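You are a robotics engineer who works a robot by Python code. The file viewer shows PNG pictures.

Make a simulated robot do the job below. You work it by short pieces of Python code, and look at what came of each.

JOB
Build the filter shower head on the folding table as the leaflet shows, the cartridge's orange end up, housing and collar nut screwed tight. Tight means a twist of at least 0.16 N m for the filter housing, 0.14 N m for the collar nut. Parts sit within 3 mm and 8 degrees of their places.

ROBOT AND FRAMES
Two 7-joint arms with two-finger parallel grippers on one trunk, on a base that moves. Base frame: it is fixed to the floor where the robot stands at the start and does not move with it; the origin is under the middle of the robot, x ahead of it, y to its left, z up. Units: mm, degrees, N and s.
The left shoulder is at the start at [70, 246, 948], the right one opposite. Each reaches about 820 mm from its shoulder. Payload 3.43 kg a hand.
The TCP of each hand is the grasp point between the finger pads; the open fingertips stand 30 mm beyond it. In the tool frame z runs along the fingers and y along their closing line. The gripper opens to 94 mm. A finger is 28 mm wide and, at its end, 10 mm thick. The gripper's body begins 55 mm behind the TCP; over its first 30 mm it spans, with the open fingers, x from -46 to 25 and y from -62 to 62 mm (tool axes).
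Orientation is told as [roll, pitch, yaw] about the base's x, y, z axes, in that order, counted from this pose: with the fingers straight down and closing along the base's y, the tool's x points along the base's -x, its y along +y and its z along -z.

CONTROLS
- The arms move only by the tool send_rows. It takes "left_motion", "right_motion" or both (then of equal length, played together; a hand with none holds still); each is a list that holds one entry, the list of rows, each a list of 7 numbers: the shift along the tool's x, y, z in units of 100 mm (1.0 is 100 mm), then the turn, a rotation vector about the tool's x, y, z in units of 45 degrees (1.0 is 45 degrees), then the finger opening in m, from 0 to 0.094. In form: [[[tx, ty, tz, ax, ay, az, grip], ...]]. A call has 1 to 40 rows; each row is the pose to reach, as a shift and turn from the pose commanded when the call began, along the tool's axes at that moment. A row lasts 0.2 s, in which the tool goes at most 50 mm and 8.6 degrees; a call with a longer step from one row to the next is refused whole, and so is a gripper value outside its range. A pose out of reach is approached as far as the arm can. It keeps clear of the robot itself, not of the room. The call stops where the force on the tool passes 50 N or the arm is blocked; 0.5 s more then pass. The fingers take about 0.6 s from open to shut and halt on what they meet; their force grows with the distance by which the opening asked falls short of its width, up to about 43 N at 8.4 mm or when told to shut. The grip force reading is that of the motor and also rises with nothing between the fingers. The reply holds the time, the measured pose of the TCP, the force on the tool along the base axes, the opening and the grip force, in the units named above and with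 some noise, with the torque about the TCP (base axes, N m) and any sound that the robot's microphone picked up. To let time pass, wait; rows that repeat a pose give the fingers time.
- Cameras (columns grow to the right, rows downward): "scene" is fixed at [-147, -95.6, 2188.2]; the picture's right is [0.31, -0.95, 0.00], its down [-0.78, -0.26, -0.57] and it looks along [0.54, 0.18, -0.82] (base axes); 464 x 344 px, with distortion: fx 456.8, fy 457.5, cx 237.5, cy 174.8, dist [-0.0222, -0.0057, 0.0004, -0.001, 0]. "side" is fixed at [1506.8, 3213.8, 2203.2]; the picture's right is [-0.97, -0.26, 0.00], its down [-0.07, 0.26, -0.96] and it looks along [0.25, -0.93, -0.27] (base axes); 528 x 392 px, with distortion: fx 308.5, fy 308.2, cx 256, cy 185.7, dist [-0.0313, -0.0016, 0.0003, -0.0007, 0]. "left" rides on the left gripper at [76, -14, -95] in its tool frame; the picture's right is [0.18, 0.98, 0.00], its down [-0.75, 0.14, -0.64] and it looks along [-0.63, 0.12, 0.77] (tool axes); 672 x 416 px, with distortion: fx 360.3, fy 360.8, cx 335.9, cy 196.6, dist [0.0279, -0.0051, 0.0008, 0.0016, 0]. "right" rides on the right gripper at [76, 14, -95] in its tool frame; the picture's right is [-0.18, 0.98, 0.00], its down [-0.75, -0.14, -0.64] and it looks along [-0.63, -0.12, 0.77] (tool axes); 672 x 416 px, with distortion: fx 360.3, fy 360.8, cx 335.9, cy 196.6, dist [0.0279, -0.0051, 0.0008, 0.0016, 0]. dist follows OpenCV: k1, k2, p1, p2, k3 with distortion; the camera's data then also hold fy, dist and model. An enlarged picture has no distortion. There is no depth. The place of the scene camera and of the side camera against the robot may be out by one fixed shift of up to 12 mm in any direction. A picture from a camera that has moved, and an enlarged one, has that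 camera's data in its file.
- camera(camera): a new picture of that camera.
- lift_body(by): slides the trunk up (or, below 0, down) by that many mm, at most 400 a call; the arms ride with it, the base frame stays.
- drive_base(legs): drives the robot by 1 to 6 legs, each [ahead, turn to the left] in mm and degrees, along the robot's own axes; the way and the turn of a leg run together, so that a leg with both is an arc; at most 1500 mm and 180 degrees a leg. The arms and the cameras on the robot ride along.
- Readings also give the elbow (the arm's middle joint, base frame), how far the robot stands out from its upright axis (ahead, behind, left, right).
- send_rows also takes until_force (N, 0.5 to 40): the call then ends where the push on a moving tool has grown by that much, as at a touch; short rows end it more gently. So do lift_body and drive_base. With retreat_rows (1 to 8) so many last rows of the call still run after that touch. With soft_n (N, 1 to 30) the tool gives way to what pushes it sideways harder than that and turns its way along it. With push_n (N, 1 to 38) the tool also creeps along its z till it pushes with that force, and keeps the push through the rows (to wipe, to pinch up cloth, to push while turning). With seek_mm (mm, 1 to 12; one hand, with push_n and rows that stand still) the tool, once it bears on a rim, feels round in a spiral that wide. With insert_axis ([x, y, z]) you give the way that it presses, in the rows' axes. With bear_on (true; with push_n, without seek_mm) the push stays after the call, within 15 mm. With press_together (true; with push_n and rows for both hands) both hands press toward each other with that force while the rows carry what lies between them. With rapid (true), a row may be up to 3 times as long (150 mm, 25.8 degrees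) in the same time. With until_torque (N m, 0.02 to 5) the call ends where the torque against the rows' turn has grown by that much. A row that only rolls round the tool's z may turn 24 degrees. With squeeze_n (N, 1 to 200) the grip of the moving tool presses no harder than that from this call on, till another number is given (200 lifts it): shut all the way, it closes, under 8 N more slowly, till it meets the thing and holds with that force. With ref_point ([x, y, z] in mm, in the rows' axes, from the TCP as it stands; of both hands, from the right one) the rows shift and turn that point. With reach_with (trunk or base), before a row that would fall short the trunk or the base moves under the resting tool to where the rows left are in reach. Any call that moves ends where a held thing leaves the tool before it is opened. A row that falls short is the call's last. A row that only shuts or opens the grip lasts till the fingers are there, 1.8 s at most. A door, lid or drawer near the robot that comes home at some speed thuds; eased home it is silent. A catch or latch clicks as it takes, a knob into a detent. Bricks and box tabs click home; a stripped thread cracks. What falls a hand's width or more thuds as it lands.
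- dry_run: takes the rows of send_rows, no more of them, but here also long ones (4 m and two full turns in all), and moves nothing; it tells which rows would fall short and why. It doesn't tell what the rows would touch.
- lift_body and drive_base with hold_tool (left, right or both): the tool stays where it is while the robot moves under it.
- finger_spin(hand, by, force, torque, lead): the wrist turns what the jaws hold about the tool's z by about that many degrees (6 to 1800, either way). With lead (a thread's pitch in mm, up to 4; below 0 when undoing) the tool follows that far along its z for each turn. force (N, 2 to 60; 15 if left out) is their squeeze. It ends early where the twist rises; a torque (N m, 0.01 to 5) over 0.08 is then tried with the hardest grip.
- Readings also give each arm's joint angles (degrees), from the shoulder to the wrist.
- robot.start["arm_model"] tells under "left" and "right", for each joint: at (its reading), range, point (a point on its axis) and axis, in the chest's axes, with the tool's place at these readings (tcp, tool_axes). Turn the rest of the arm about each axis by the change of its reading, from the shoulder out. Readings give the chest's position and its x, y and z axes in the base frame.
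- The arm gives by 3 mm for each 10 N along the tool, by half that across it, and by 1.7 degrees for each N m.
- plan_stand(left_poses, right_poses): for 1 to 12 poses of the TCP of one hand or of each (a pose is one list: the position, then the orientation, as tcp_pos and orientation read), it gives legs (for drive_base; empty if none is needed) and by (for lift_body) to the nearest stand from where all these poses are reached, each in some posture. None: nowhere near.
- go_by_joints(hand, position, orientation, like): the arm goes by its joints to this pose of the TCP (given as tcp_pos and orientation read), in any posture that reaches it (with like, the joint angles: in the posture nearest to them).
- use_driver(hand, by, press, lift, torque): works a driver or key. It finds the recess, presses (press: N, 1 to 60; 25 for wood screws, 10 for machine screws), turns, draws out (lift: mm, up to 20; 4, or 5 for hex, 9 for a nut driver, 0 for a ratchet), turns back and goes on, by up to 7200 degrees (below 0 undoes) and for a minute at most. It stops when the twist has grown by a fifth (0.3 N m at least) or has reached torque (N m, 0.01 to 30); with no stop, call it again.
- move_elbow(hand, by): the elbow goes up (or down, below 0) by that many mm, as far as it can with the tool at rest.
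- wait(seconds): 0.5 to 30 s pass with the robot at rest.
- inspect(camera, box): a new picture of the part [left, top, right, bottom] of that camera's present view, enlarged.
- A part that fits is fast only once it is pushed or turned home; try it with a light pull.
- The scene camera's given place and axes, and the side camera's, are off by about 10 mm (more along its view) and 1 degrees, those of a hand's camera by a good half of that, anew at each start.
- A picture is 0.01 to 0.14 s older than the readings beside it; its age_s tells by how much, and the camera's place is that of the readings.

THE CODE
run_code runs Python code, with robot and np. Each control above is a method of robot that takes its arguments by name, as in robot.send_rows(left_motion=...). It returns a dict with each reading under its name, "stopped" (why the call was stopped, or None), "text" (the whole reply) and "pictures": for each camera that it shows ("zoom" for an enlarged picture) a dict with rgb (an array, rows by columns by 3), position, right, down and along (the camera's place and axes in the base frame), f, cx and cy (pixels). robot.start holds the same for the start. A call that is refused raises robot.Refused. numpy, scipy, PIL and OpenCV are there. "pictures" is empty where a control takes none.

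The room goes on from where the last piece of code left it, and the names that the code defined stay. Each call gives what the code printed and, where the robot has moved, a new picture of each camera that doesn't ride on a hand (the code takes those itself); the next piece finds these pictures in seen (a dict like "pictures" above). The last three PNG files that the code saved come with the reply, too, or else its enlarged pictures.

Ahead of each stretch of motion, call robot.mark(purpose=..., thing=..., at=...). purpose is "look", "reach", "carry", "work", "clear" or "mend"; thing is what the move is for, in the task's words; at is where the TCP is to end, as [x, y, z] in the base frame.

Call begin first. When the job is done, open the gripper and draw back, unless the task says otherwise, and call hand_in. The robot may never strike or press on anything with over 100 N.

Request:
begin()

```text
The code runs in /workdir/runs/start0.
clock: 0.0
left_tcp_pos: [299.2, 194.0, 1161.1]
left_orientation: [-0.1, -0.1, 0.1]
left_wrist_force: [0.6, 0.8, -0.3]
left_torque: [0.03, -0.04, 0.0]
left_opening: 94.1
left_finger_force: 0.1
left_joint angles: [166.7, 42.0, 65.7, 94.1, 38.6, -159.5, 124.5]
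left_elbow: [136.0, 422.4, 1172.5]
right_tcp_pos: [349.2, -68.3, 1145.8]
right_orientation: [-0.1, 0.0, 0.0]
right_wrist_force: [0.3, -0.1, 0.3]
right_torque: [-0.02, -0.02, 0.0]
right_opening: 94.1
right_finger_force: 0.0
right_joint angles: [167.4, 15.3, 54.0, 80.6, 28.5, -131.0, 96.1]
right_elbow: [149.1, -296.4, 1223.7]
trunk travel left (down, up): [-528.0, 312.0]
robot x, y, heading: [-1.7, 1.5, 0.3]
stands out: [405.0, 275.0, 497.0, 377.0]
chest position: [-13.9, -0.3, 950.4]
chest axes: [[0.9999, 0.0, 0.0138], [0.0, 1.0, -0.0001], [-0.0138, 0.0001, 0.9999]]
at 0 s; pictures: scene, side
```

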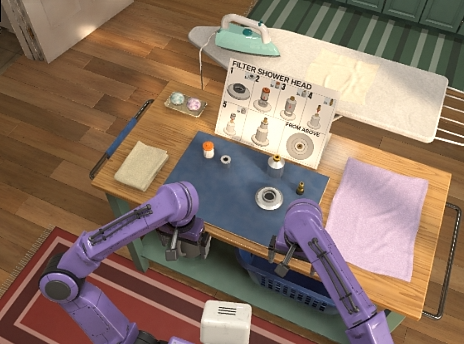

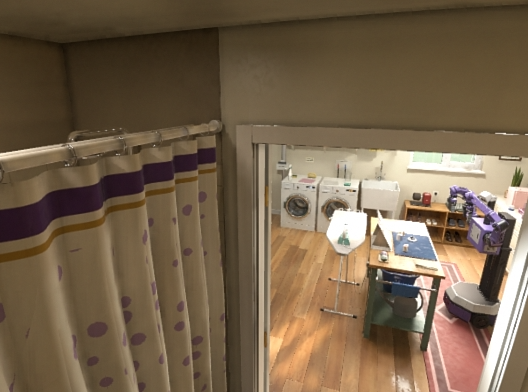

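```python
from PIL import Image
import json
def save(p,name): Image.fromarray(p['rgb']).save(name)
r=robot.inspect(camera='scene',box=[210,50,345,170]); save(r['pictures']['zoom'],'a.png'); print(r['text'], r['pictures']['zoom']['rgb'].shape)
r=robot.inspect(camera='scene',box=[190,130,320,220]); save(r['pictures']['zoom'],'b.png')
r=robot.inspect(camera='side',box=[360,205,450,280]); save(r['pictures']['zoom'],'c.png')
print({k:v for k,v in r['pictures']['zoom'].items() if k!='rgb'})
print(robot.start.keys()); print(robot.start['arm_model'])
```

```text
2.89 times; it has an f, cx and cy of its own (348, 464, 3)
{'position': array([1506.8, 3213.8, 2203.2]), 'right': array([-0.9654, -0.2607,  0.    ]), 'down': array([-0.07  ,  0.2591, -0.9633]), 'along': array([ 0.2511, -0.93  , -0.2684]), 'f': 1582.4, 'cx': -510.5, 'cy': -99.7, 'age_s': 0.042}
dict_keys(['stopped', 'text', 'clock', 'left_tcp_pos', 'left_orientation', 'left_wrist_force', 'left_torque', 'left_opening', 'left_finger_force', 'left_joint angles', 'left_elbow', 'right_tcp_pos', 'right_orientation', 'right_wrist_force', 'right_torque', 'right_opening', 'right_finger_force', 'right_joint angles', 'right_elbow', 'trunk travel left (down, up)', 'robot x, y, heading', 'stands out', 'chest position', 'chest axes', 'pictures', 'arm_model'])
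{'left': {'at': [166.74, 42.01, 65.72, 94.1, 38.58, -159.47, 124.46], 'range': [[-66.0, 170.0], [-23.0, 147.0], [-147.0, 147.0], [2.0, 144.0], [-164.0, 164.0], [-164.0, 164.0], [-172.0, 172.0]], 'point': [[83.0, 177.0, -3.5], [83.0, 246.2, -3.5], [98.7, 304.3, 59.1], [151.5, 419.9, 219.8], [215.0, 360.8, 289.2], [336.2, 196.3, 389.1], [334.7, 196.2, 334.1]], 'axis': [[0.0, -1.0, -0.0001], [-0.9701, 0.0, 0.2428], [-0.1804, -0.6692, -0.7209], [0.8174, 0.3056, -0.4883], [-0.5328, 0.7235, -0.4391], [-0.7015, 0.4892, 0.5182], [0.0262, 0.0012, 0.9997]], 'slides': [False, False, False, False, False, False, False], 'tcp': [331.2, 196.0, 199.1], 'tool_axes': [[-0.9997, -0.0019, 0.0263], [-0.0019, 1.0, -0.0011], [-0.0262, -0.0012, -0.9997]]}, 'right': {'at': [167.44, 15.27, 53.95, 80.59, 28.5, -130.97, 96.09], 'range': [[-66.0, 170.0], [-23.0, 147.0], [-147.0, 147.0], [2.0, 144.0], [-164.0, 164.0], [-164.0, 164.0], [-172.0, 172.0]], 'point': [[83.0, -177.1, -3.5], [83.0, -246.4, -3.5], [102.4, -269.2, 78.0], [166.0, -299.5, 270.4], [239.0, -233.2, 321.4], [386.8, -68.0, 372.4], [385.4, -68.1, 317.4]], 'axis': [[0.0, -1.0, -0.0001], [0.973, 0.0, -0.2309], [0.2227, -0.2634, 0.9386], [-0.7509, 0.5677, 0.3375], [0.6498, 0.7264, 0.2238], [0.8476, 0.0914, -0.5227], [-0.0262, -0.0009, -0.9997]], 'slides': [False, False, False, False, False, False, False], 'tcp': [381.8, -68.2, 182.4], 'tool_axes': [[-0.9997, 0.0, 0.0262], [0.0, 1.0, -0.0009], [-0.0262, -0.0009, -0.9997]]}}
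at 0 s; pictures: a.png, b.png, c.png
```

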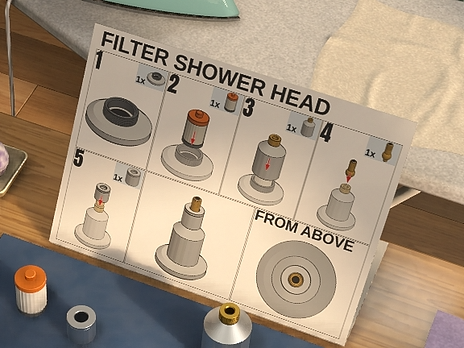

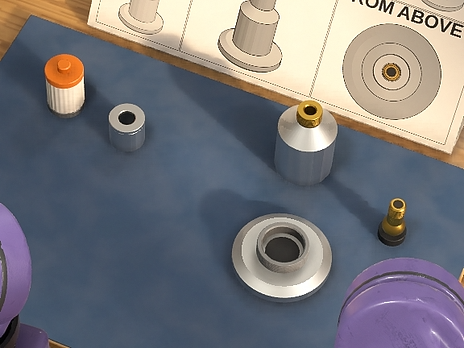

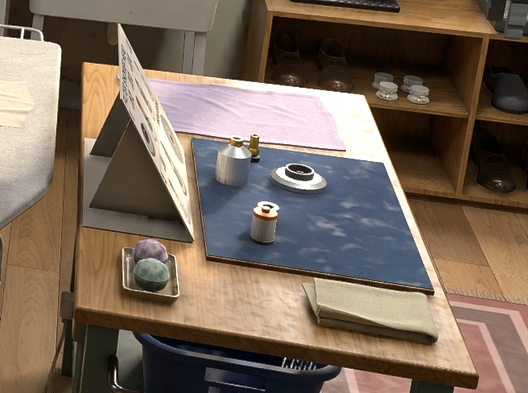

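```python
def z(cam,box,name,up=2):
    r=robot.inspect(camera=cam,box=box); p=r['pictures']['zoom']
    im=Image.fromarray(p['rgb']); im=im.resize((im.width*up,im.height*up),Image.LANCZOS); im.save(name); return p
z('scene',[220,62,286,118],'a.png')
z('scene',[272,78,338,132],'b.png')
z('scene',[212,100,290,155],'c.png')
```

```text
at 0 s; pictures: a.png, b.png, c.png
```

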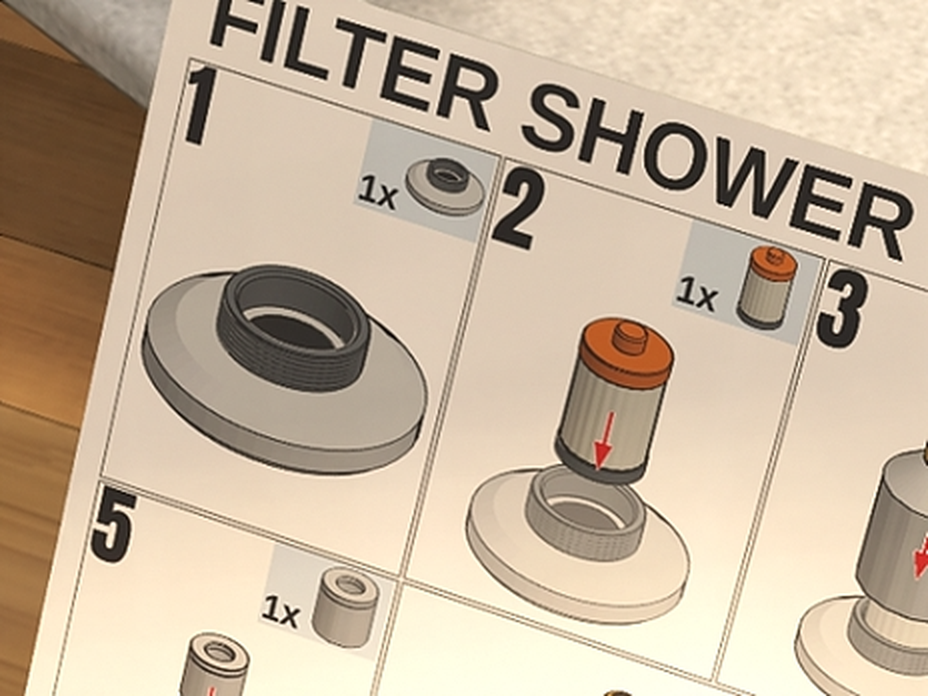

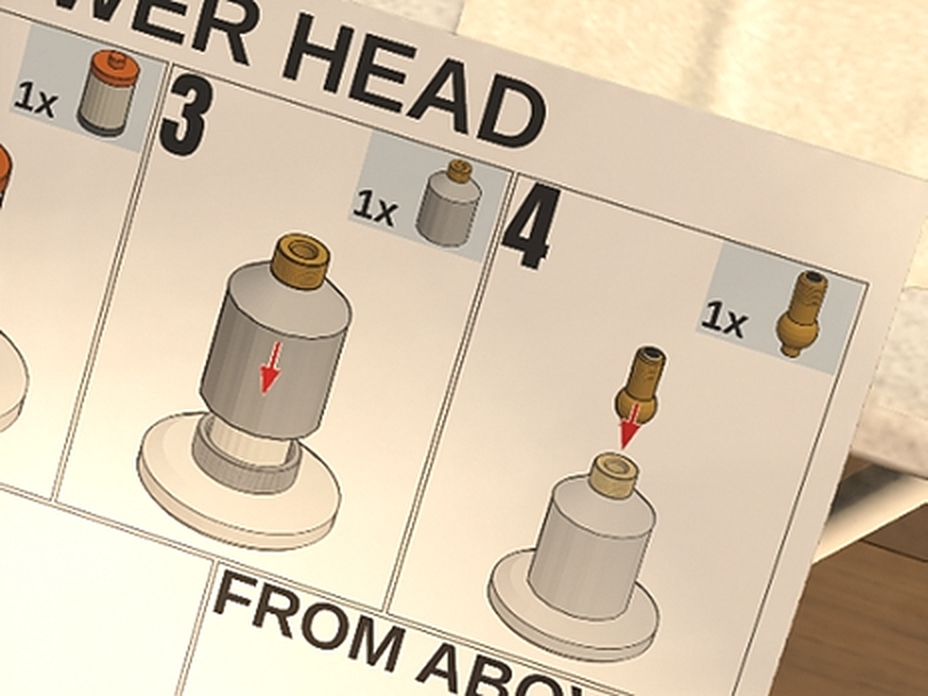

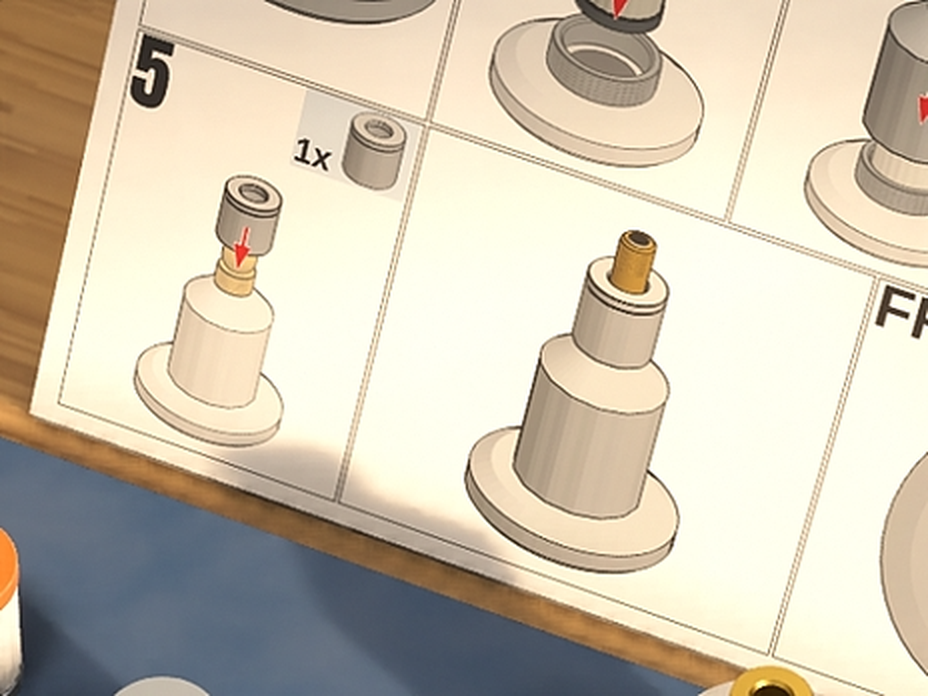

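```python
Z1=z('scene',[195,135,245,172],'a.png')
Z2=z('scene',[245,150,315,215],'b.png')
L0=robot.camera(camera='left')['pictures']['left'];R0=robot.camera(camera='right')['pictures']['right']
Image.fromarray(np.vstack([L0['rgb'],R0['rgb']])).save('c.png')
for p in (Z1,Z2,L0,R0): print({k:v for k,v in p.items() if k!='rgb'})
```

```text
{'position': array([-147. ,  -95.6, 2188.2]), 'right': array([ 0.3138, -0.9495,  0.    ]), 'down': array([-0.7799, -0.2578, -0.5704]), 'along': array([ 0.5416,  0.179 , -0.8214]), 'f': 4242.4, 'cx': 394.4, 'cy': 371.6, 'age_s': 0.043}
{'position': array([-147. ,  -95.6, 2188.2]), 'right': array([ 0.3138, -0.9495,  0.    ]), 'down': array([-0.7799, -0.2578, -0.5704]), 'along': array([ 0.5416,  0.179 , -0.8214]), 'f': 2448.5, 'cx': 4.0, 'cy': 132.7, 'age_s': 0.043}
{'position': array([ 222.3,  182. , 1257.3]), 'right': array([-1.861e-01,  9.826e-01, -8.000e-04]), 'down': array([0.7524, 0.143 , 0.643 ]), 'along': array([ 0.6319,  0.1191, -0.7658]), 'f': 360.3, 'cx': 335.9, 'cy': 196.6, 'fy': 360.8, 'dist': array([ 0.0279, -0.0051,  0.0008,  0.0016,  0.    ]), 'model': 'radial', 'age_s': 0.019}
{'position': array([ 274.3,  -54. , 1240.7]), 'right': array([ 0.1844,  0.9828, -0.0012]), 'down': array([ 0.7528, -0.1404,  0.6431]), 'along': array([ 0.6319, -0.1195, -0.7658]), 'f': 360.3, 'cx': 335.9, 'cy': 196.6, 'fy': 360.8, 'dist': array([ 0.0279, -0.0051,  0.0008,  0.0016,  0.    ]), 'model': 'radial', 'age_s': 0.02}
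at 0 s; pictures: a.png, b.png, c.png
```

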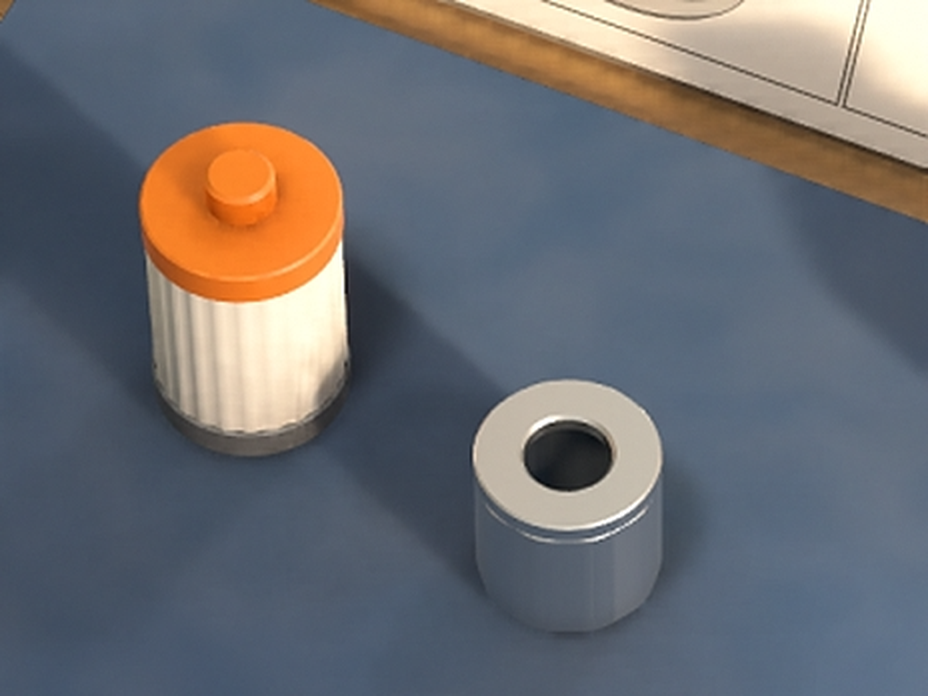

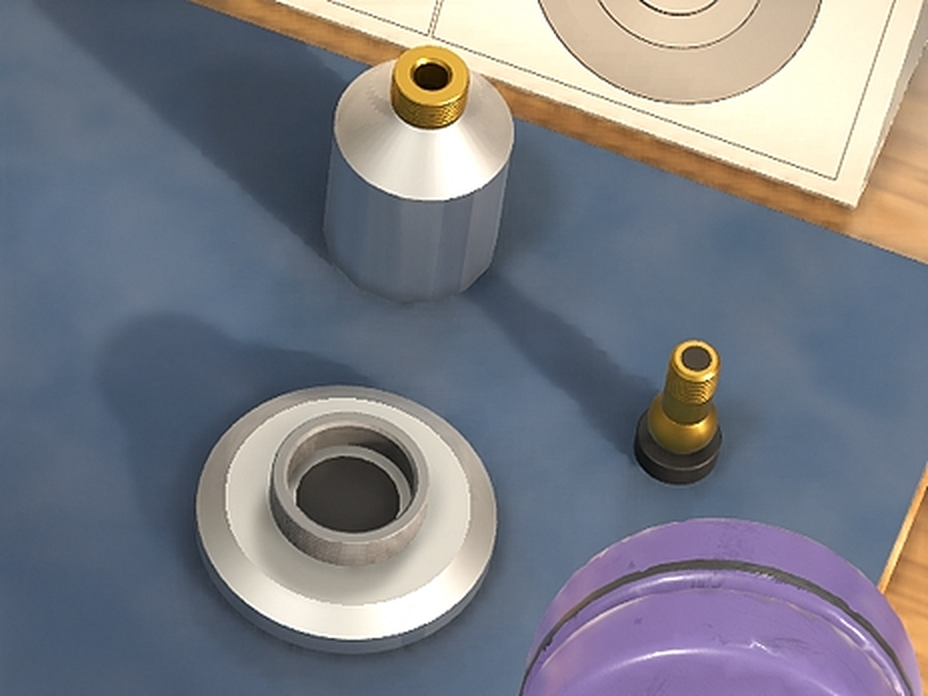

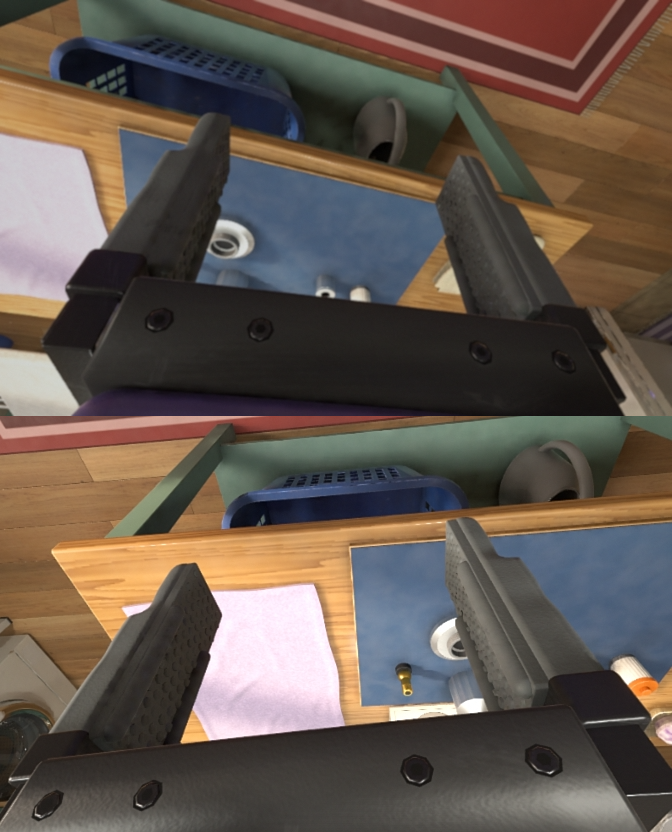

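```python
Z3=z('side',[385,222,427,254],'a.png')
Z4=z('right',[380,190,520,310],'b.png',1)
Z5=z('left',[200,200,390,315],'c.png',1)
for p in (Z3,Z4,Z5): print({k:v for k,v in p.items() if k!='rgb'},p['rgb'].shape)
```

```text
{'position': array([1506.8, 3213.8, 2203.2]), 'right': array([-0.9654, -0.2607,  0.    ]), 'down': array([-0.07  ,  0.2591, -0.9633]), 'along': array([ 0.2511, -0.93  , -0.2684]), 'f': 3718.3, 'cx': -1562.6, 'cy': -441.2, 'age_s': 0.042} (393, 528, 3)
{'position': array([ 274.3,  -54. , 1240.7]), 'right': array([ 0.1844,  0.9828, -0.0012]), 'down': array([ 0.7528, -0.1404,  0.6431]), 'along': array([ 0.6319, -0.1195, -0.7658]), 'f': 1256.1, 'cx': -58.5, 'cy': 22.8, 'age_s': 0.02} (416, 672, 3)
{'position': array([ 222.3,  182. , 1257.3]), 'right': array([-1.861e-01,  9.826e-01, -8.000e-04]), 'down': array([0.7524, 0.143 , 0.643 ]), 'along': array([ 0.6319,  0.1191, -0.7658]), 'f': 1276.2, 'cx': 480.4, 'cy': -6.7, 'age_s': 0.019} (416, 672, 3)
at 0 s; pictures: a.png, b.png, c.png
```

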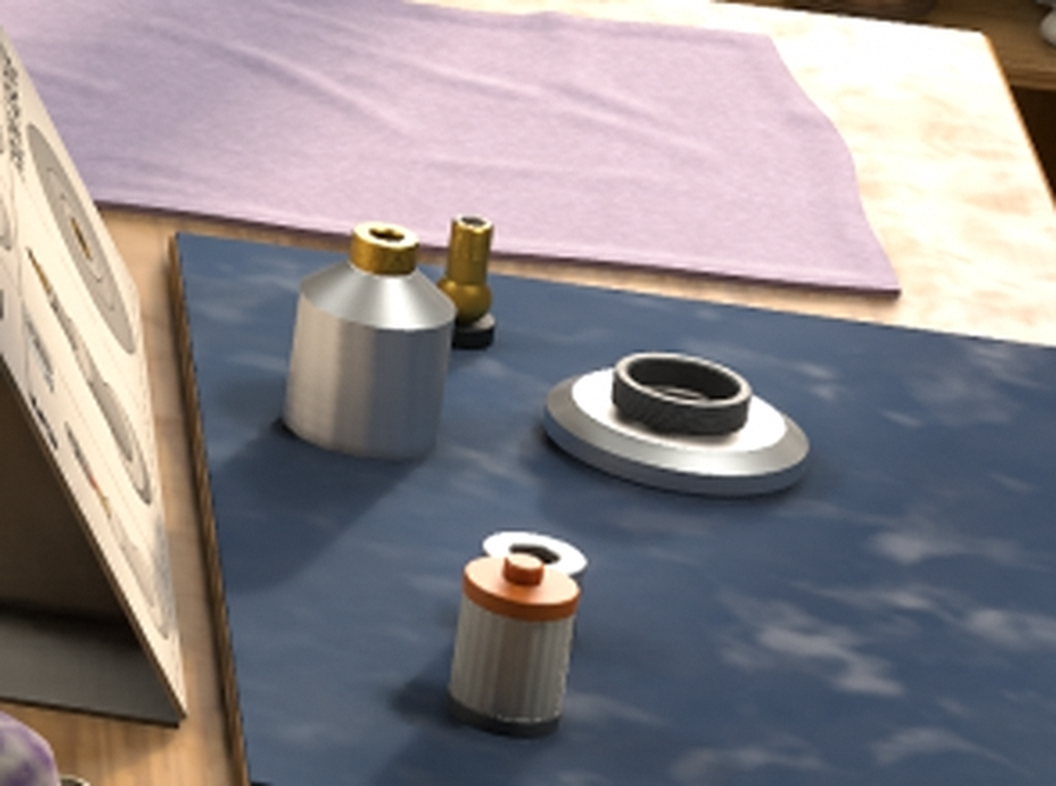

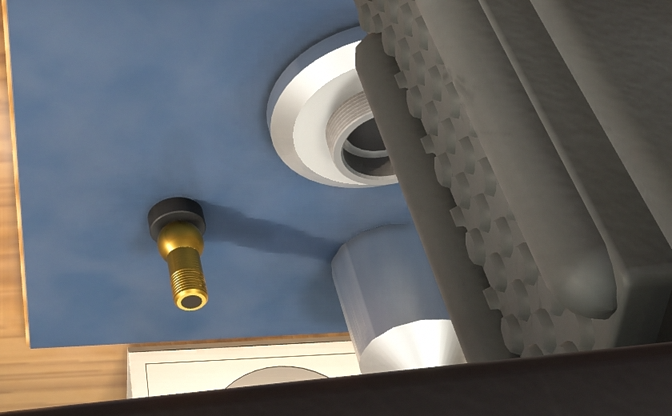

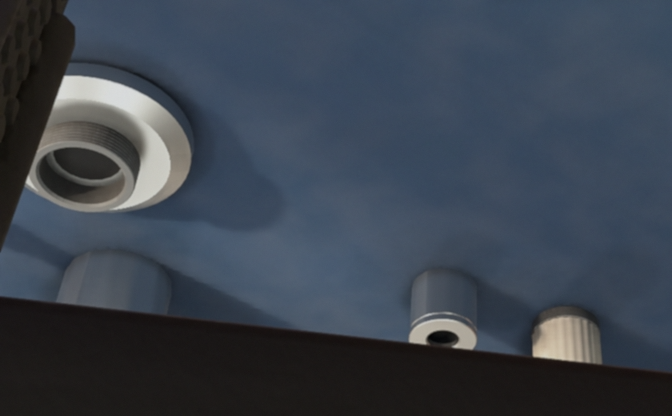

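```python
import cv2
from scipy.spatial.transform import Rotation as Rot
from scipy.optimize import least_squares
def ray(p,u,v,up=1):
    u=(u+0.5)/up-0.5; v=(v+0.5)/up-0.5
    if 'dist' in p:
        K=np.array([[p['f'],0,p['cx']],[0,p['fy'],p['cy']],[0,0,1]])
        x,y=cv2.undistortPoints(np.array([[[u,v]]],float),K,np.array(p['dist']))[0,0]
    else: x=(u-p['cx'])/p['f']; y=(v-p['cy'])/p['f']
    d=x*np.array(p['right'])+y*np.array(p['down'])+np.array(p['along'])
    return np.array(p['position'],float),d/np.linalg.norm(d)
def proj(p,X,up=1):
    X=np.atleast_2d(X)-p['position']
    M=np.linalg.inv(np.array([p['right'],p['down'],p['along']]).T)
    c=X@M.T
    if 'dist' in p:
        K=np.array([[p['f'],0,p['cx']],[0,p['fy'],p['cy']],[0,0,1]])
        uv=cv2.projectPoints(c,np.zeros(3),np.zeros(3),K,np.array(p['dist']))[0][:,0]
    else: uv=np.c_[c[:,0]/c[:,2]*p['f']+p['cx'],c[:,1]/c[:,2]*p['f']+p['cy']]
    return (uv+0.5)*up-0.5
def tri(rs):
    A=np.zeros((3,3));b=np.zeros(3)
    for o,d in rs:
        M=np.eye(3)-np.outer(d,d);A+=M;b+=M@o
    X=np.linalg.solve(A,b)
    return X.round(1),[round(float(np.linalg.norm(np.cross(X-o,d))),1) for o,d in rs]
def onz(r,zz):
    o,d=r; return o+d*(zz-o[2])/d[2]
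ball=[ray(Z2,695,357,2),ray(Z3,472,220,2),ray(Z4,191,300)]
plate=[ray(Z2,350,476,2),ray(Z3,683,378,2),ray(Z5,84,176)]
nut=[ray(Z1,568,454,2),ray(Z3,535,553,2),ray(Z5,443,337)]
cart=[ray(Z1,241,177,2),ray(Z3,524,561,2),ray(R0,646,690-416)]
hous=[ray(Z2,431,73,2),ray(Z3,386,235,2)]
for n,r in dict(ball=ball,plate=plate,nut=nut,cart=cart,hous=hous).items():
    print(n,tri(r),tri(r[:2]), tri([r[0],r[-1]]), tri([r[1],r[-1]]) if len(r)>2 else '')
```

```text
ball (array([769.2, -33. , 877. ]), [13.6, 19.9, 7.3]) (array([770.2, -36.8, 879. ]), [16.6, 16.6]) (array([744.8, -30.1, 888.9]), [1.3, 1.3]) (array([776.7, -32.9, 880. ]), [13.1, 13.1])
plate (array([704.7,  69.5, 855.8]), [14.8, 20.3, 13.5]) (array([703.5,  59.1, 858. ]), [15.7, 15.7]) (array([702.8,  73.9, 843.5]), [9.6, 9.6]) (array([712.2,  75.3, 861. ]), [14.9, 14.9])
nut (array([796. , 260.1, 858.6]), [11.9, 18.6, 10.5]) (array([796.5, 252.6, 860. ]), [14.3, 14.3]) (array([781.7, 262.3, 860.7]), [5.8, 5.8]) (array([803.1, 263.9, 862.2]), [13.4, 13.4])
cart (array([816.1, 328.8, 887. ]), [9.9, 17.5, 7.8]) (array([818.3, 327.8, 890.5]), [13.6, 13.6]) (array([812. , 333.7, 880. ]), [1.5, 1.5]) (array([820.1, 326.2, 888.7]), [12.6, 12.6])
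hous (array([827.3,  71. , 912.9]), [15.1, 15.1]) (array([827.3,  71. , 912.9]), [15.1, 15.1]) (array([827.3,  71. , 912.9]), [15.1, 15.1])
at 0 s; pictures: none, as the robot has not moved
```

```python
S0=robot.start['pictures']['scene']; D0=robot.start['pictures']['side']
Z6=z('side',[350,170,528,360],'a.png',2)
Z7=z('scene',[70,60,464,344],'b.png',2)
print(Z6['rgb'].shape,Z7['rgb'].shape)
for zz in (800,820,840):
    print(zz,[onz(ray(R0,u,v-416),zz).round() for u,v in [(53,546),(350,546),(660,505),(361,706)]])
    print(zz,[onz(ray(L0,u,v),zz).round() for u,v in [(0,72),(119,128),(593,224)]])
    print(zz,[onz(ray(S0,u,v),zz).round() for u,v in [(91,182),(420,319),(198,131),(329,177)]])
```

```text
(393, 528, 3) (348, 464, 3)
800 [array([ 450., -482.,  800.]), array([524., -82., 800.]), array([539., 308., 800.]), array([ 891., -118.,  800.])]
800 [array([ 477., -204.,  800.]), array([532., -73., 800.]), array([577., 704., 800.])]
800 [array([569., 707., 800.]), array([ 435., -490.,  800.]), array([920., 422., 800.]), array([ 865., -117.,  800.])]
820 [array([ 442., -462.,  820.]), array([512., -80., 820.]), array([527., 292., 820.]), array([ 863., -115.,  820.])]
820 [array([ 465., -187.,  820.]), array([519., -62., 820.]), array([561., 681., 820.])]
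820 [array([559., 695., 820.]), array([ 427., -485.,  820.]), array([904., 414., 820.]), array([ 850., -117.,  820.])]
840 [array([ 434., -443.,  840.]), array([501., -79., 840.]), array([515., 275., 840.]), array([ 835., -112.,  840.])]
840 [array([ 454., -170.,  840.]), array([505., -51., 840.]), array([546., 658., 840.])]
840 [array([549., 684., 840.]), array([ 419., -479.,  840.]), array([889., 407., 840.]), array([ 836., -116.,  840.])]
at 0 s; pictures: a.png, b.png
```

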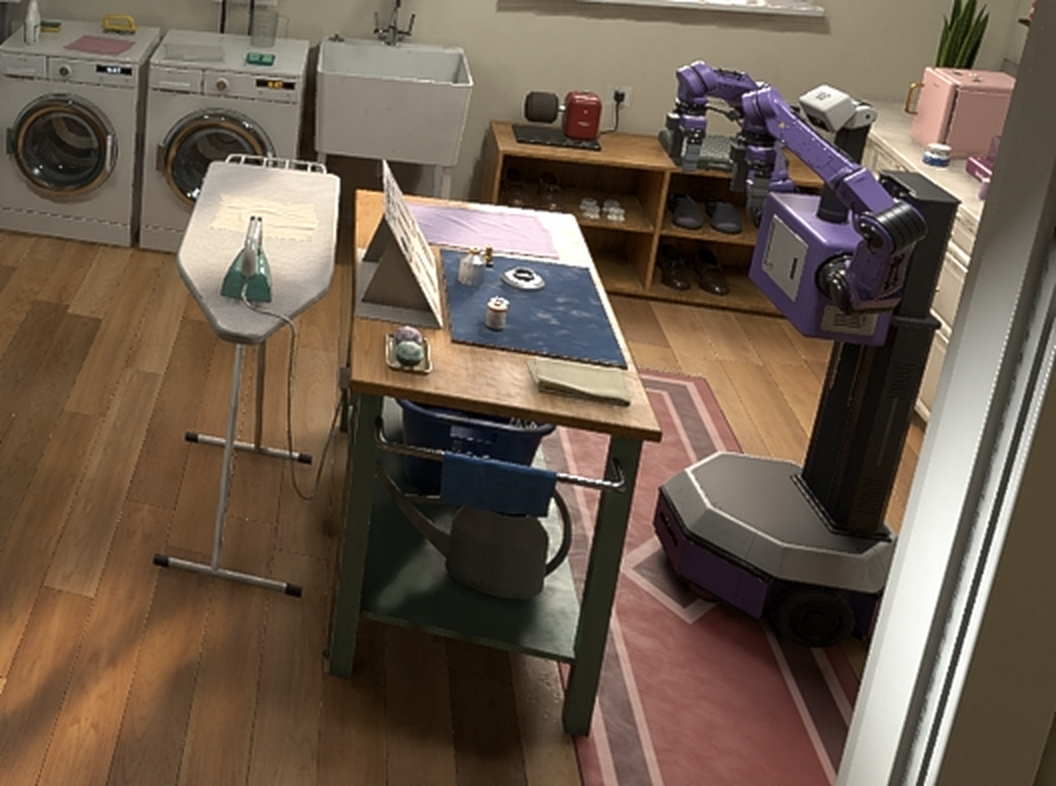

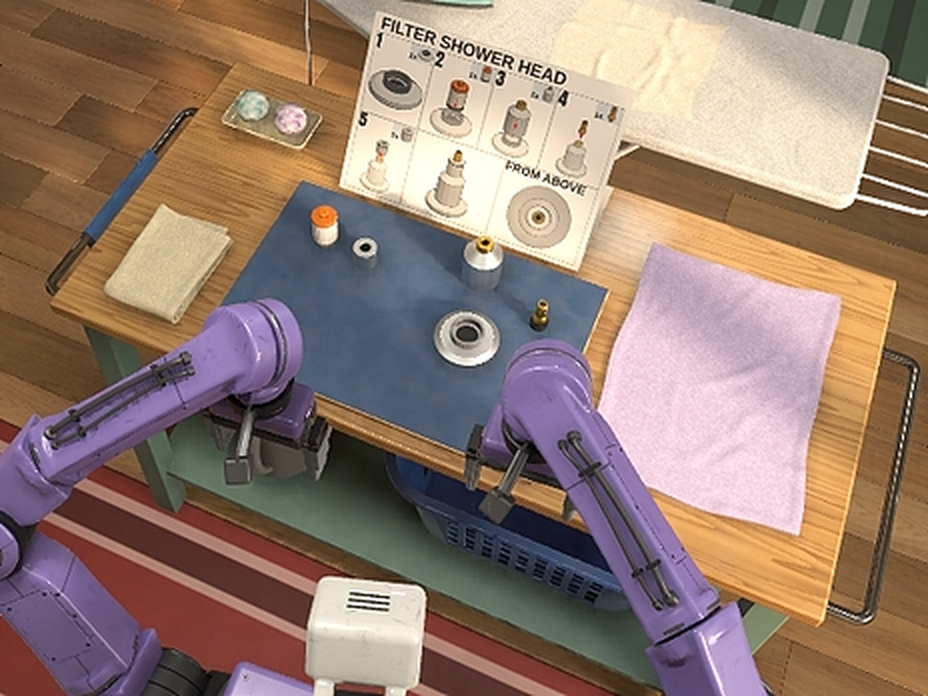

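```python
obs=dict(
 ball=[('s',ball[0]),('d',ball[1]),('r',ball[2])],
 plate=[('s',plate[0]),('d',plate[1]),('l',plate[2])],
 nut=[('s',nut[0]),('d',nut[1]),('l',nut[2])],
 cart=[('s',cart[0]),('d',cart[1]),('r',cart[2])],
 hous=[('s',hous[0]),('d',hous[1])],
 tFR=[('s',ray(Z7,822,615,2)),('d',ray(Z6,574,214,2)),('r',ray(R0,53,548-416))],
 tFL=[('s',ray(Z7,50,301,2)),('d',ray(Z6,661,432,2)),('l',ray(L0,593,225))],
 mBR=[('s',ray(Z7,608,291,2)),('d',ray(Z3,177,234,2)),('r',ray(Z4,31,348))],
 mFR=[('d',ray(Z6,589,267,2)),('r',ray(R0,352,547-416)),('l',ray(L0,119,128))],
 mBL=[('s',ray(Z7,302,181,2)),('d',ray(Z6,453,342,2))],
 tBL=[('s',ray(Z7,233,62,2)),('d',ray(Z6,352,382,2))],
 tBR=[('s',ray(Z7,897,281,2)),('d',ray(Z6,356,190,2))],
)
names=list(obs); cams='sdlr'
def res(x):
    out=[]
    C={c:x[6*i:6*i+6] for i,c in enumerate(cams)}
    for j,n in enumerate(names):
        X=x[24+3*j:27+3*j]
        for c,(o,d) in obs[n]:
            o2=o+C[c][:3]; d2=Rot.from_rotvec(np.radians(C[c][3:])).apply(d)
            v=X-o2; out+=list(np.cross(v/np.linalg.norm(v),d2)/(0.001 if j<5 else 0.002))
    for c in cams:
        s=1 if c in 'sd' else 0.55
        out+=list(C[c][:3]/(9*s))+list(C[c][3:]/(0.6*s))
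    return np.array(out)
x0=np.r_[np.zeros(24),np.concatenate([tri([r for c,r in obs[n]])[0] for n in names])]
so=least_squares(res,x0); print(so.cost)
CB={c:so.x[6*i:6*i+6] for i,c in enumerate(cams)}
np.set_printoptions(suppress=True,precision=2,linewidth=160)
print(CB)
P={n:so.x[24+3*j:27+3*j] for j,n in enumerate(names)}
for n in P: print(n,P[n])
def fix(c,r): return r[0]+CB[c][:3], Rot.from_rotvec(np.radians(CB[c][3:])).apply(r[1])
print('leg foot',onz(fix('d',ray(Z6,588,735,2)),0))
for yy in (200,100,0,-100):
    o,d=fix('d',ray(Z6,654,525,2)); print('base front',o+d*(yy-o[1])/d[1])
print('basket', tri([fix('l',ray(L0,175,50)),fix('s',ray(Z7,520,575,2))]))
print(robot.plan_stand(left_poses=[[815,335,860,0,0,0],[700,70,900,0,0,0],[700,70,1020,0,0,0],[790,262,840,0,0,0]],right_poses=[[820,75,870,0,0,0],[820,75,990,0,0,0],[700,70,1000,0,0,0],[760,-30,860,0,0,0]]))
```

```text
8.462780537043326
{'s': array([ 2.09,  7.28, -3.  , -0.17, -0.45,  0.21]), 'd': array([ 1.11,  2.19, -2.72,  0.33, -0.46, -0.32]), 'l': array([-4.36, -3.94,  3.05,  0.06,  0.12, -0.08]), 'r': array([ 3.39,  1.08, -1.32,  0.24,  0.03,  0.11])}
ball [777.69 -23.48 864.9 ]
plate [712.54  74.62 840.45]
nut [805.16 267.9  844.44]
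cart [827.03 344.57 873.07]
hous [835.37  85.32 897.9 ]
tFR [ 459.03 -485.07  792.71]
tFL [582.35 713.37 793.32]
mBR [ 874.44 -111.04  811.98]
mFR [524.11 -75.18 806.29]
mBL [931.51 427.88 805.  ]
tBL [1168.89  658.26  796.81]
tBR [1053.98 -548.29  791.11]
leg foot [603.12 673.57   0.  ]
base front [371.66 200.   249.25]
base front [333.99 100.   184.55]
base front [296.31  -0.   119.85]
base front [ 258.64 -100.     55.16]
basket (array([510.2, -97.6, 502.3]), [8.5, 8.5])
{'stopped': None, 'text': 'legs: [[0.0, 18.4], [237.2, 0.0], [0.0, -18.4]]\nby: 100.0', 'legs': [[0.0, 18.4], [237.2, 0.0], [0.0, -18.4]], 'by': 100.0, 'pictures': {}}
at 0 s; pictures: scene, side
```

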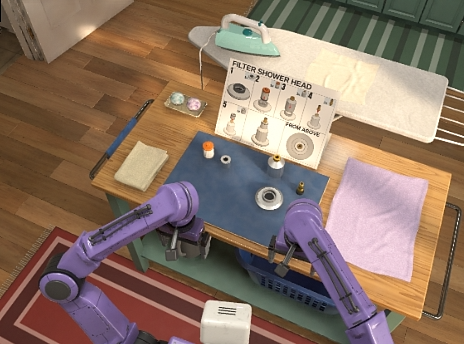

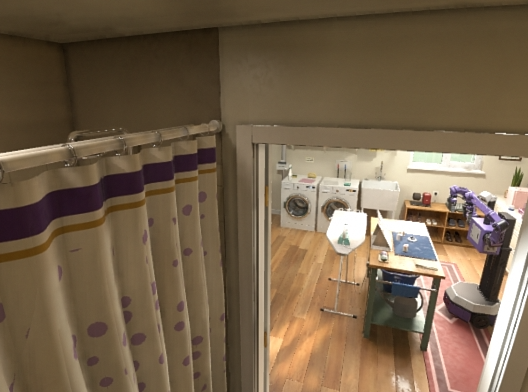

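```python
Z8=z('side',[400,262,510,352],'a.png',2)
Z9=z('scene',[130,220,350,344],'b.png',2)
Z10=z('right',[180,0,640,140],'c.png',1)
```

```text
at 0 s; pictures: a.png, b.png, c.png
```

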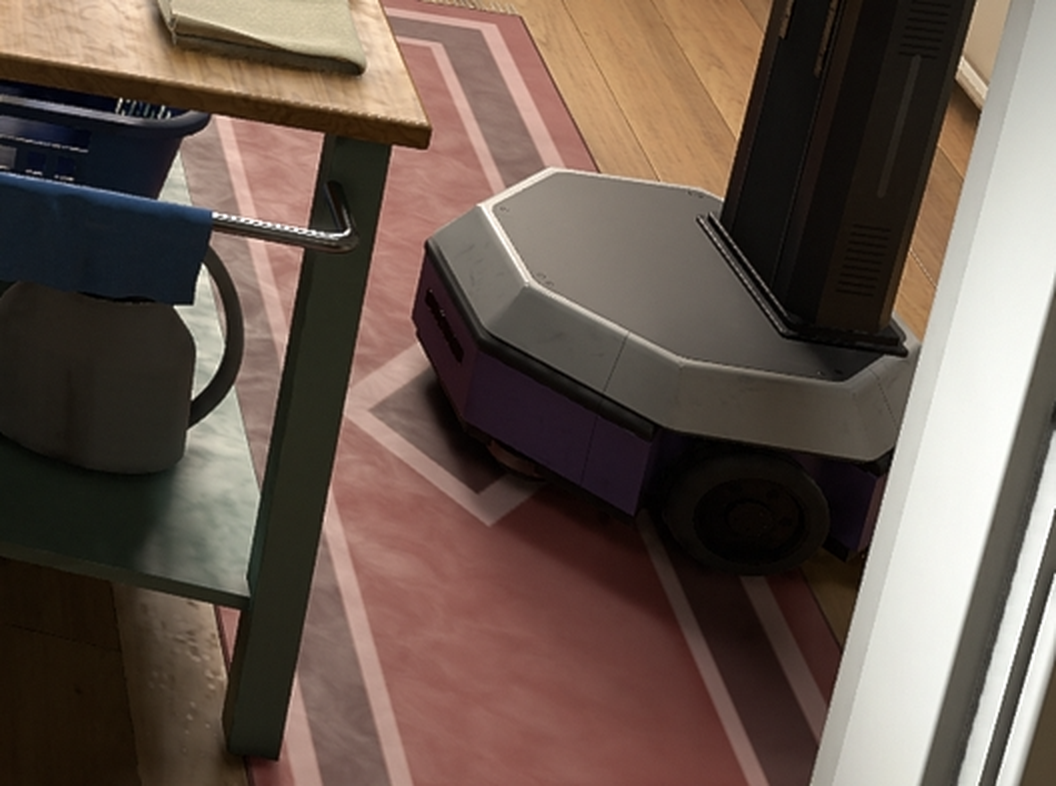

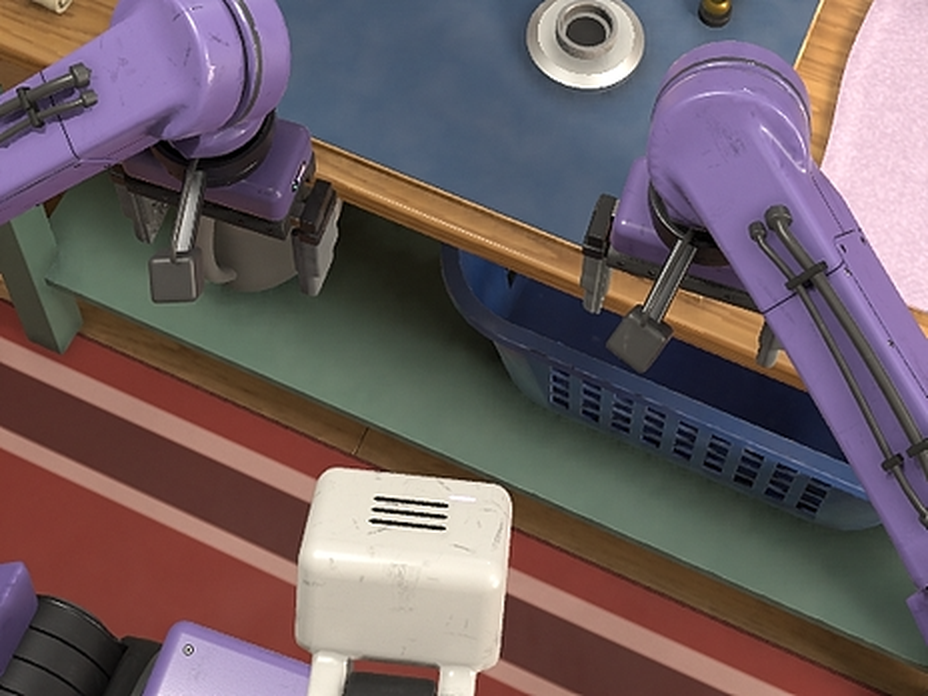

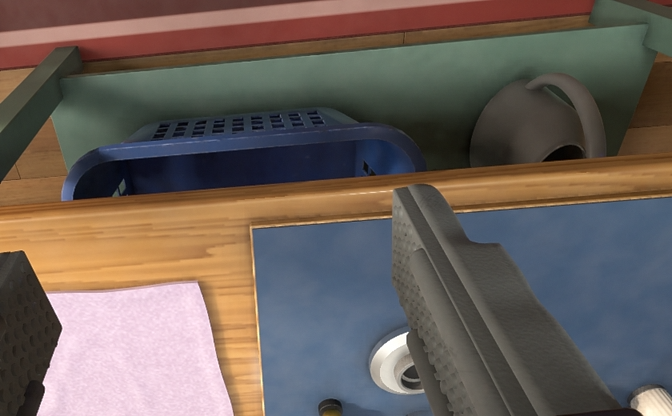

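```python
# base nose: two symmetric corners
ra=fix('d',ray(Z8,425,245,2)); rb=fix('d',ray(Z8,480,337,2))
def f(x): return np.r_[np.cross(np.array([x[0],-x[1],x[2]])-ra[0],ra[1]),np.cross(np.array([x[0],x[1],x[2]])-rb[0],rb[1])]
print('nose',least_squares(f,[330,100,200]).x)
print('wheel',onz(fix('d',ray(Z8,750,575,2)),0))
print('shelf',tri([fix('d',ray(Z8,249,598,2)),fix('s',ray(Z9,45,281,2)),fix('r',ray(Z10,645,25))]))
for zz in (200,):
    print([onz(fix('s',ray(Z9,u,v,2)),zz) for u,v in [(45,281),(520,495),(920,664)]])
    print([onz(fix('r',ray(Z10,u,v)),zz) for u,v in [(62,80),(400,47),(645,25)]])
    print([onz(fix('d',ray(Z8,u,v,2)),zz) for u,v in [(260,490),(183,155)]])
AM=robot.start['arm_model']
def fk(hand,q,allp=False):
    m=AM[hand]; T=np.eye(4); pts=[]
    for i in range(7):
        a=np.array(m['axis'][i]);a/=np.linalg.norm(a);p=np.array(m['point'][i])
        pts.append(T[:3,:3]@p+T[:3,3])
        R=Rot.from_rotvec(a*np.radians(q[i]-m['at'][i])).as_matrix()
        Ti=np.eye(4);Ti[:3,:3]=R;Ti[:3,3]=p-R@p;T=T@Ti
    pos=T[:3,:3]@np.array(m['tcp'])+T[:3,3]; R=T[:3,:3]@np.array(m['tool_axes']).T
    return (pos,R,pts) if allp else (pos,R)
for e in (2,10,20,30,40,50,60):
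    q=list(AM['left']['at']);q[3]=e;_,_,pts=fk('left',q,True);print(e,np.linalg.norm(pts[5]-pts[1]))
```

```text
nose [260.85  98.06 171.24]
wheel [ -3.37 244.39   0.  ]
shelf (array([622.5, 642.3, 159.8]), [21.3, 12.9, 8.5])
[array([594.99, 631.97, 200.  ]), array([531.85,  52.85, 200.  ]), array([ 495.36, -378.3 ,  200.  ])]
[array([ 502.3 , -405.57,  200.  ]), array([559.72, 203.02, 200.  ]), array([602.1 , 619.49, 200.  ])]
[array([603.87, 498.79, 200.  ]), array([ 533.89, -195.65,  200.  ])]
2 625.0054257667413
10 626.876102648034
20 624.9419024421868
30 618.2760928940594
40 606.9302125236785
50 590.9920685677506
60 570.5852035384434
at 0 s; pictures: none, as the robot has not moved
```

```python
for i in range(4):
    r=robot.camera(camera='left'); p=r['pictures']['left']; print(list(r.keys()),r['text'],p['position'],p['along']*100,p['right']*100)
ZL=z('left',[0,0,672,416],'a.png',2)
print({k:v for k,v in ZL.items() if k!='rgb'})
```

```text
['stopped', 'text', 'taken', 'pictures'] taken [ 222.3  182.  1257.3] [ 63.19  11.91 -76.58] [-18.61  98.26  -0.08]
['stopped', 'text', 'taken', 'pictures'] taken [ 222.3  182.  1257.3] [ 63.19  11.91 -76.58] [-18.61  98.26  -0.08]
['stopped', 'text', 'taken', 'pictures'] taken [ 222.3  182.  1257.3] [ 63.19  11.91 -76.58] [-18.61  98.26  -0.08]
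['stopped', 'text', 'taken', 'pictures'] taken [ 222.3  182.  1257.3] [ 63.19  11.91 -76.58] [-18.61  98.26  -0.08]
{'position': array([ 222.3,  182. , 1257.3]), 'right': array([-0.19,  0.98, -0.  ]), 'down': array([0.75, 0.14, 0.64]), 'along': array([ 0.63,  0.12, -0.77]), 'f': 363.9, 'cx': 337.2, 'cy': 196.9, 'age_s': 0.019}
at 0 s; pictures: a.png
```

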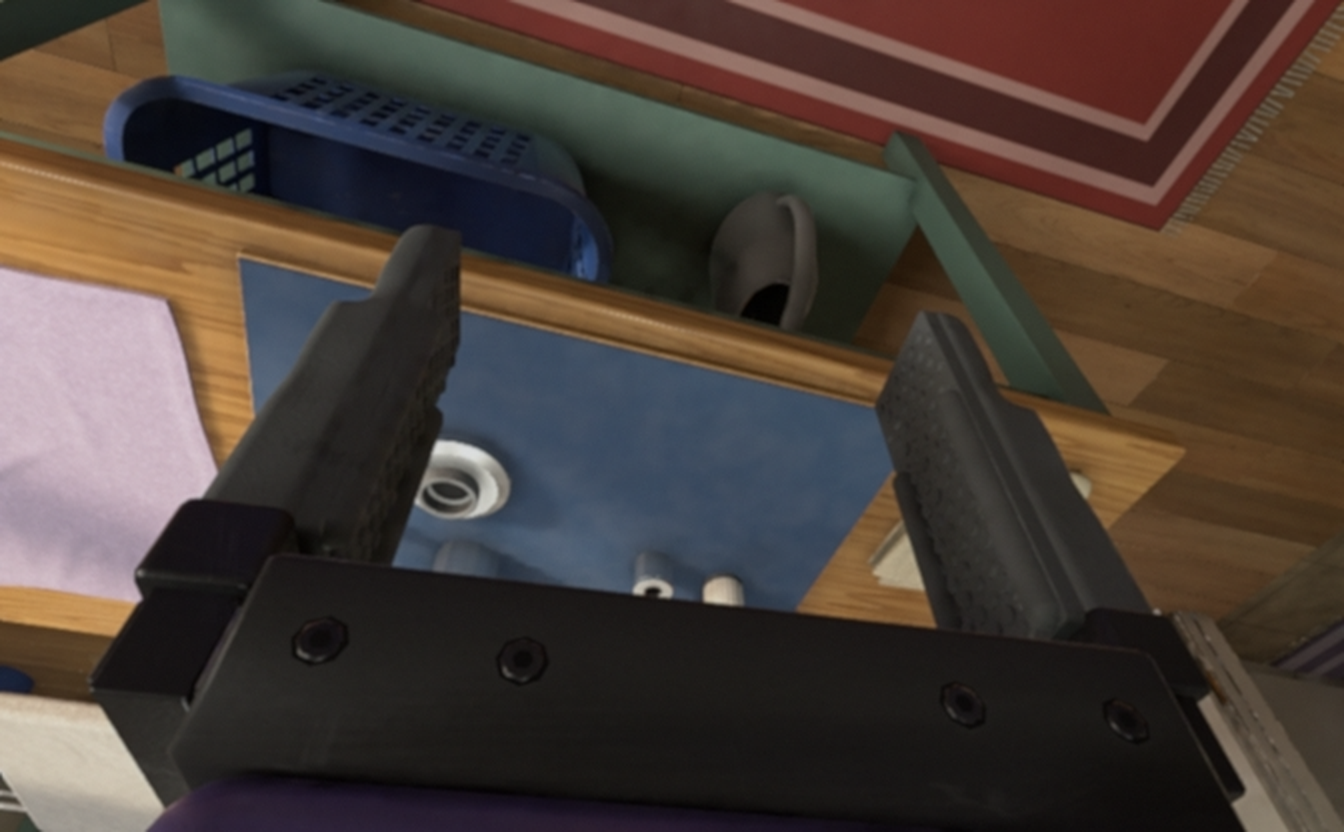

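```python
R0m=np.diag([-1.,1,-1])
def ori(rpy): return Rot.from_euler('xyz',rpy,degrees=True).as_matrix()@R0m
def ik(hand,pos,R,chest,q0=None,CA=None):
    m=AM[hand]; rg=np.array(m['range']); CA=np.array(robot.start['chest axes']).T if CA is None else CA
    pc=CA.T@(np.array(pos)-chest); Rc=CA.T@R
    q0=np.array(m['at'] if q0 is None else q0)
    def f(q):
        p,Rr=fk(hand,q); mg=np.minimum(q-rg[:,0],rg[:,1]-q)
        return np.r_[p-pc,Rot.from_matrix(Rr@Rc.T).as_rotvec()*300,0.02*np.maximum(0,35-mg)[:6],0.001*(q-q0)]
    s=least_squares(f,np.clip(q0,rg[:,0]+.1,rg[:,1]-.1),bounds=(rg[:,0],rg[:,1]))
    return s.x,np.linalg.norm(s.fun[:6])
for dz in (0,100,160):
    ch=np.array([191,0,950+dz]); print('dz',dz)
    for hand,pos in [('left',[827,345,865]),('left',[827,345,950]),('left',[712,75,880]),('left',[835,85,870]),('left',[835,85,960]),('left',[712,75,1010]),('left',[805,268,845]),('right',[778,-23,870]),('right',[712,75,980])]:
        q,e=ik(hand,pos,ori([0,0,0]),ch); print(hand,pos,q.round(),round(e,1))
```

```text
dz 0
left [827, 345, 865] [ 116.   39.   62.   59.  -32. -110.   51.] 0.0
left [827, 345, 950] [ 120.   34.   65.   48.  -22. -126.   56.] 0.0
left [712, 75, 880] [ 120.   26.   72.   90.  -30. -105.   92.] 0.0
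left [835, 85, 870] [ 105.   10.   83.   48.  -36. -118.   78.] 0.0
left [835, 85, 960] [ 114.    1.   76.   31.  -19. -131.   77.] 0.0
left [712, 75, 1010] [ 130.   20.   76.   74.  -11. -125.   97.] 0.0
left [805, 268, 845] [ 115.   39.   64.   73.  -35. -106.   62.] 0.0
right [778, -23, 870] [ 109.   10.   80.   63.  -33. -113.   89.] 0.0
right [712, 75, 980] [ 118.   -5.   87.   52.  -18. -129.  106.] 0.0
dz 100
left [827, 345, 865] [109.  40.  56.  64. -39. -94.  45.] 0.0
left [827, 345, 950] [ 115.   40.   61.   61.  -33. -108.   50.] 0.0
left [712, 75, 880] [112.  26.  67.  94. -44. -91.  89.] 0.0
left [835, 85, 870] [ 100.   11.   72.   54.  -41. -100.   70.] 0.0
left [835, 85, 960] [ 104.   10.   81.   49.  -37. -116.   77.] 0.0
left [712, 75, 1010] [ 122.   25.   73.   87.  -26. -109.   93.] 0.0
left [805, 268, 845] [109.  39.  58.  75. -44. -90.  56.] 0.0
right [778, -23, 870] [102.  11.  73.  68. -43. -98.  83.] 0.0
right [712, 75, 980] [ 107.    0.   88.   66.  -35. -117.  105.] 0.0
dz 160
left [827, 345, 865] [105.  39.  53.  63. -42. -85.  41.] 0.0
left [827, 345, 950] [111.  40.  57.  63. -37. -98.  47.] 0.0
left [712, 75, 880] [107.  25.  64.  94. -51. -84.  87.] 0.0
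left [835, 85, 870] [ 94.  11.  73.  53. -49. -95.  68.] 0.0
left [835, 85, 960] [ 102.   11.   73.   53.  -39. -104.   72.] 0.0
left [712, 75, 1010] [ 118.   26.   71.   91.  -34. -101.   91.] 0.0
left [805, 268, 845] [104.  37.  55.  73. -48. -81.  53.] 0.0
right [778, -23, 870] [ 95.  11.  74.  67. -51. -93.  82.] 0.0
right [712, 75, 980] [ 100.    1.   88.   70.  -44. -112.  105.] 0.0
at 0 s; pictures: none, as the robot has not moved
```

```python
LOG=[]
def note(r):
    global ST
    ST=r; LOG.append(r); return r
robot.mark(purpose='reach',thing='filter cartridge',at=[509,194,1161])
r=note(robot.drive_base(legs=[[210,0]])); print(r['text'])
if not r['stopped']:
    r=note(robot.lift_body(by=90,hold_tool='both')); print(r['text'])
L1=robot.camera(camera='left')['pictures']['left'];R1=robot.camera(camera='right')['pictures']['right']
Image.fromarray(np.vstack([L1['rgb'],R1['rgb']])).save('c.png')
for p in (L1,R1): print(p['position'],p['along']*100,p['right']*100)
```

```text
clock: 2.5
left_tcp_pos: [511.8, 195.7, 1159.6]
left_orientation: [-0.1, -0.1, 0.1]
left_wrist_force: [-0.6, -0.1, 0.2]
left_torque: [-0.02, 0.02, 0.04]
left_opening: 94.1
left_finger_force: 0.0
left_joint angles: [168.9, 43.1, 65.7, 96.2, 39.3, -159.0, 125.3]
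left_elbow: [339.6, 421.6, 1170.5]
right_tcp_pos: [563.2, -68.7, 1144.6]
right_orientation: [-0.1, 0.0, 0.0]
right_wrist_force: [0.1, -0.3, 1.0]
right_torque: [-0.02, 0.0, 0.03]
right_opening: 94.1
right_finger_force: 0.1
right_joint angles: [169.6, 16.3, 54.5, 83.0, 28.6, -130.2, 96.8]
right_elbow: [349.1, -304.9, 1224.5]
trunk travel left (down, up): [-528.0, 312.0]
robot x, y, heading: [205.9, -1.1, 0.3]
stands out: [407.0, 272.0, 501.0, 382.0]
chest position: [211.7, -1.3, 953.3]
chest axes: [[1.0, -0.0008, -0.0005], [0.0008, 1.0, 0.0], [0.0005, 0.0, 1.0]]
clock: 4.3
left_tcp_pos: [511.4, 196.1, 1159.2]
left_orientation: [0.0, -0.1, 0.1]
left_wrist_force: [-0.3, -0.2, 0.4]
left_torque: [-0.04, -0.01, 0.0]
left_opening: 94.1
left_finger_force: 0.2
left_joint angles: [155.5, 54.7, 76.3, 114.8, 17.6, -142.5, 121.0]
left_elbow: [368.4, 466.9, 1208.5]
right_tcp_pos: [562.6, -67.8, 1144.8]
right_orientation: [0.0, 0.0, -0.1]
right_wrist_force: [0.1, -0.4, 0.8]
right_torque: [-0.03, 0.03, -0.01]
right_opening: 94.1
right_finger_force: 0.1
right_joint angles: [166.6, 22.5, 55.4, 101.0, 11.5, -109.6, 90.4]
right_elbow: [359.3, -333.4, 1303.2]
trunk travel left (down, up): [-618.0, 222.0]
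robot x, y, heading: [205.9, -1.1, 0.3]
stands out: [407.0, 272.0, 537.0, 408.0]
chest position: [211.1, 0.5, 1041.9]
chest axes: [[1.0, -0.0009, 0.0], [0.0009, 1.0, -0.0002], [0.0, 0.0002, 1.0]]
[ 435.8  182.  1255.1] [ 63.27  11.78 -76.54] [-18.56  98.26  -0.21]
[ 487.8  -54.  1240. ] [ 63.25 -11.94 -76.53] [18.6  98.26  0.04]
at 4 s; pictures: scene, side, c.png
```

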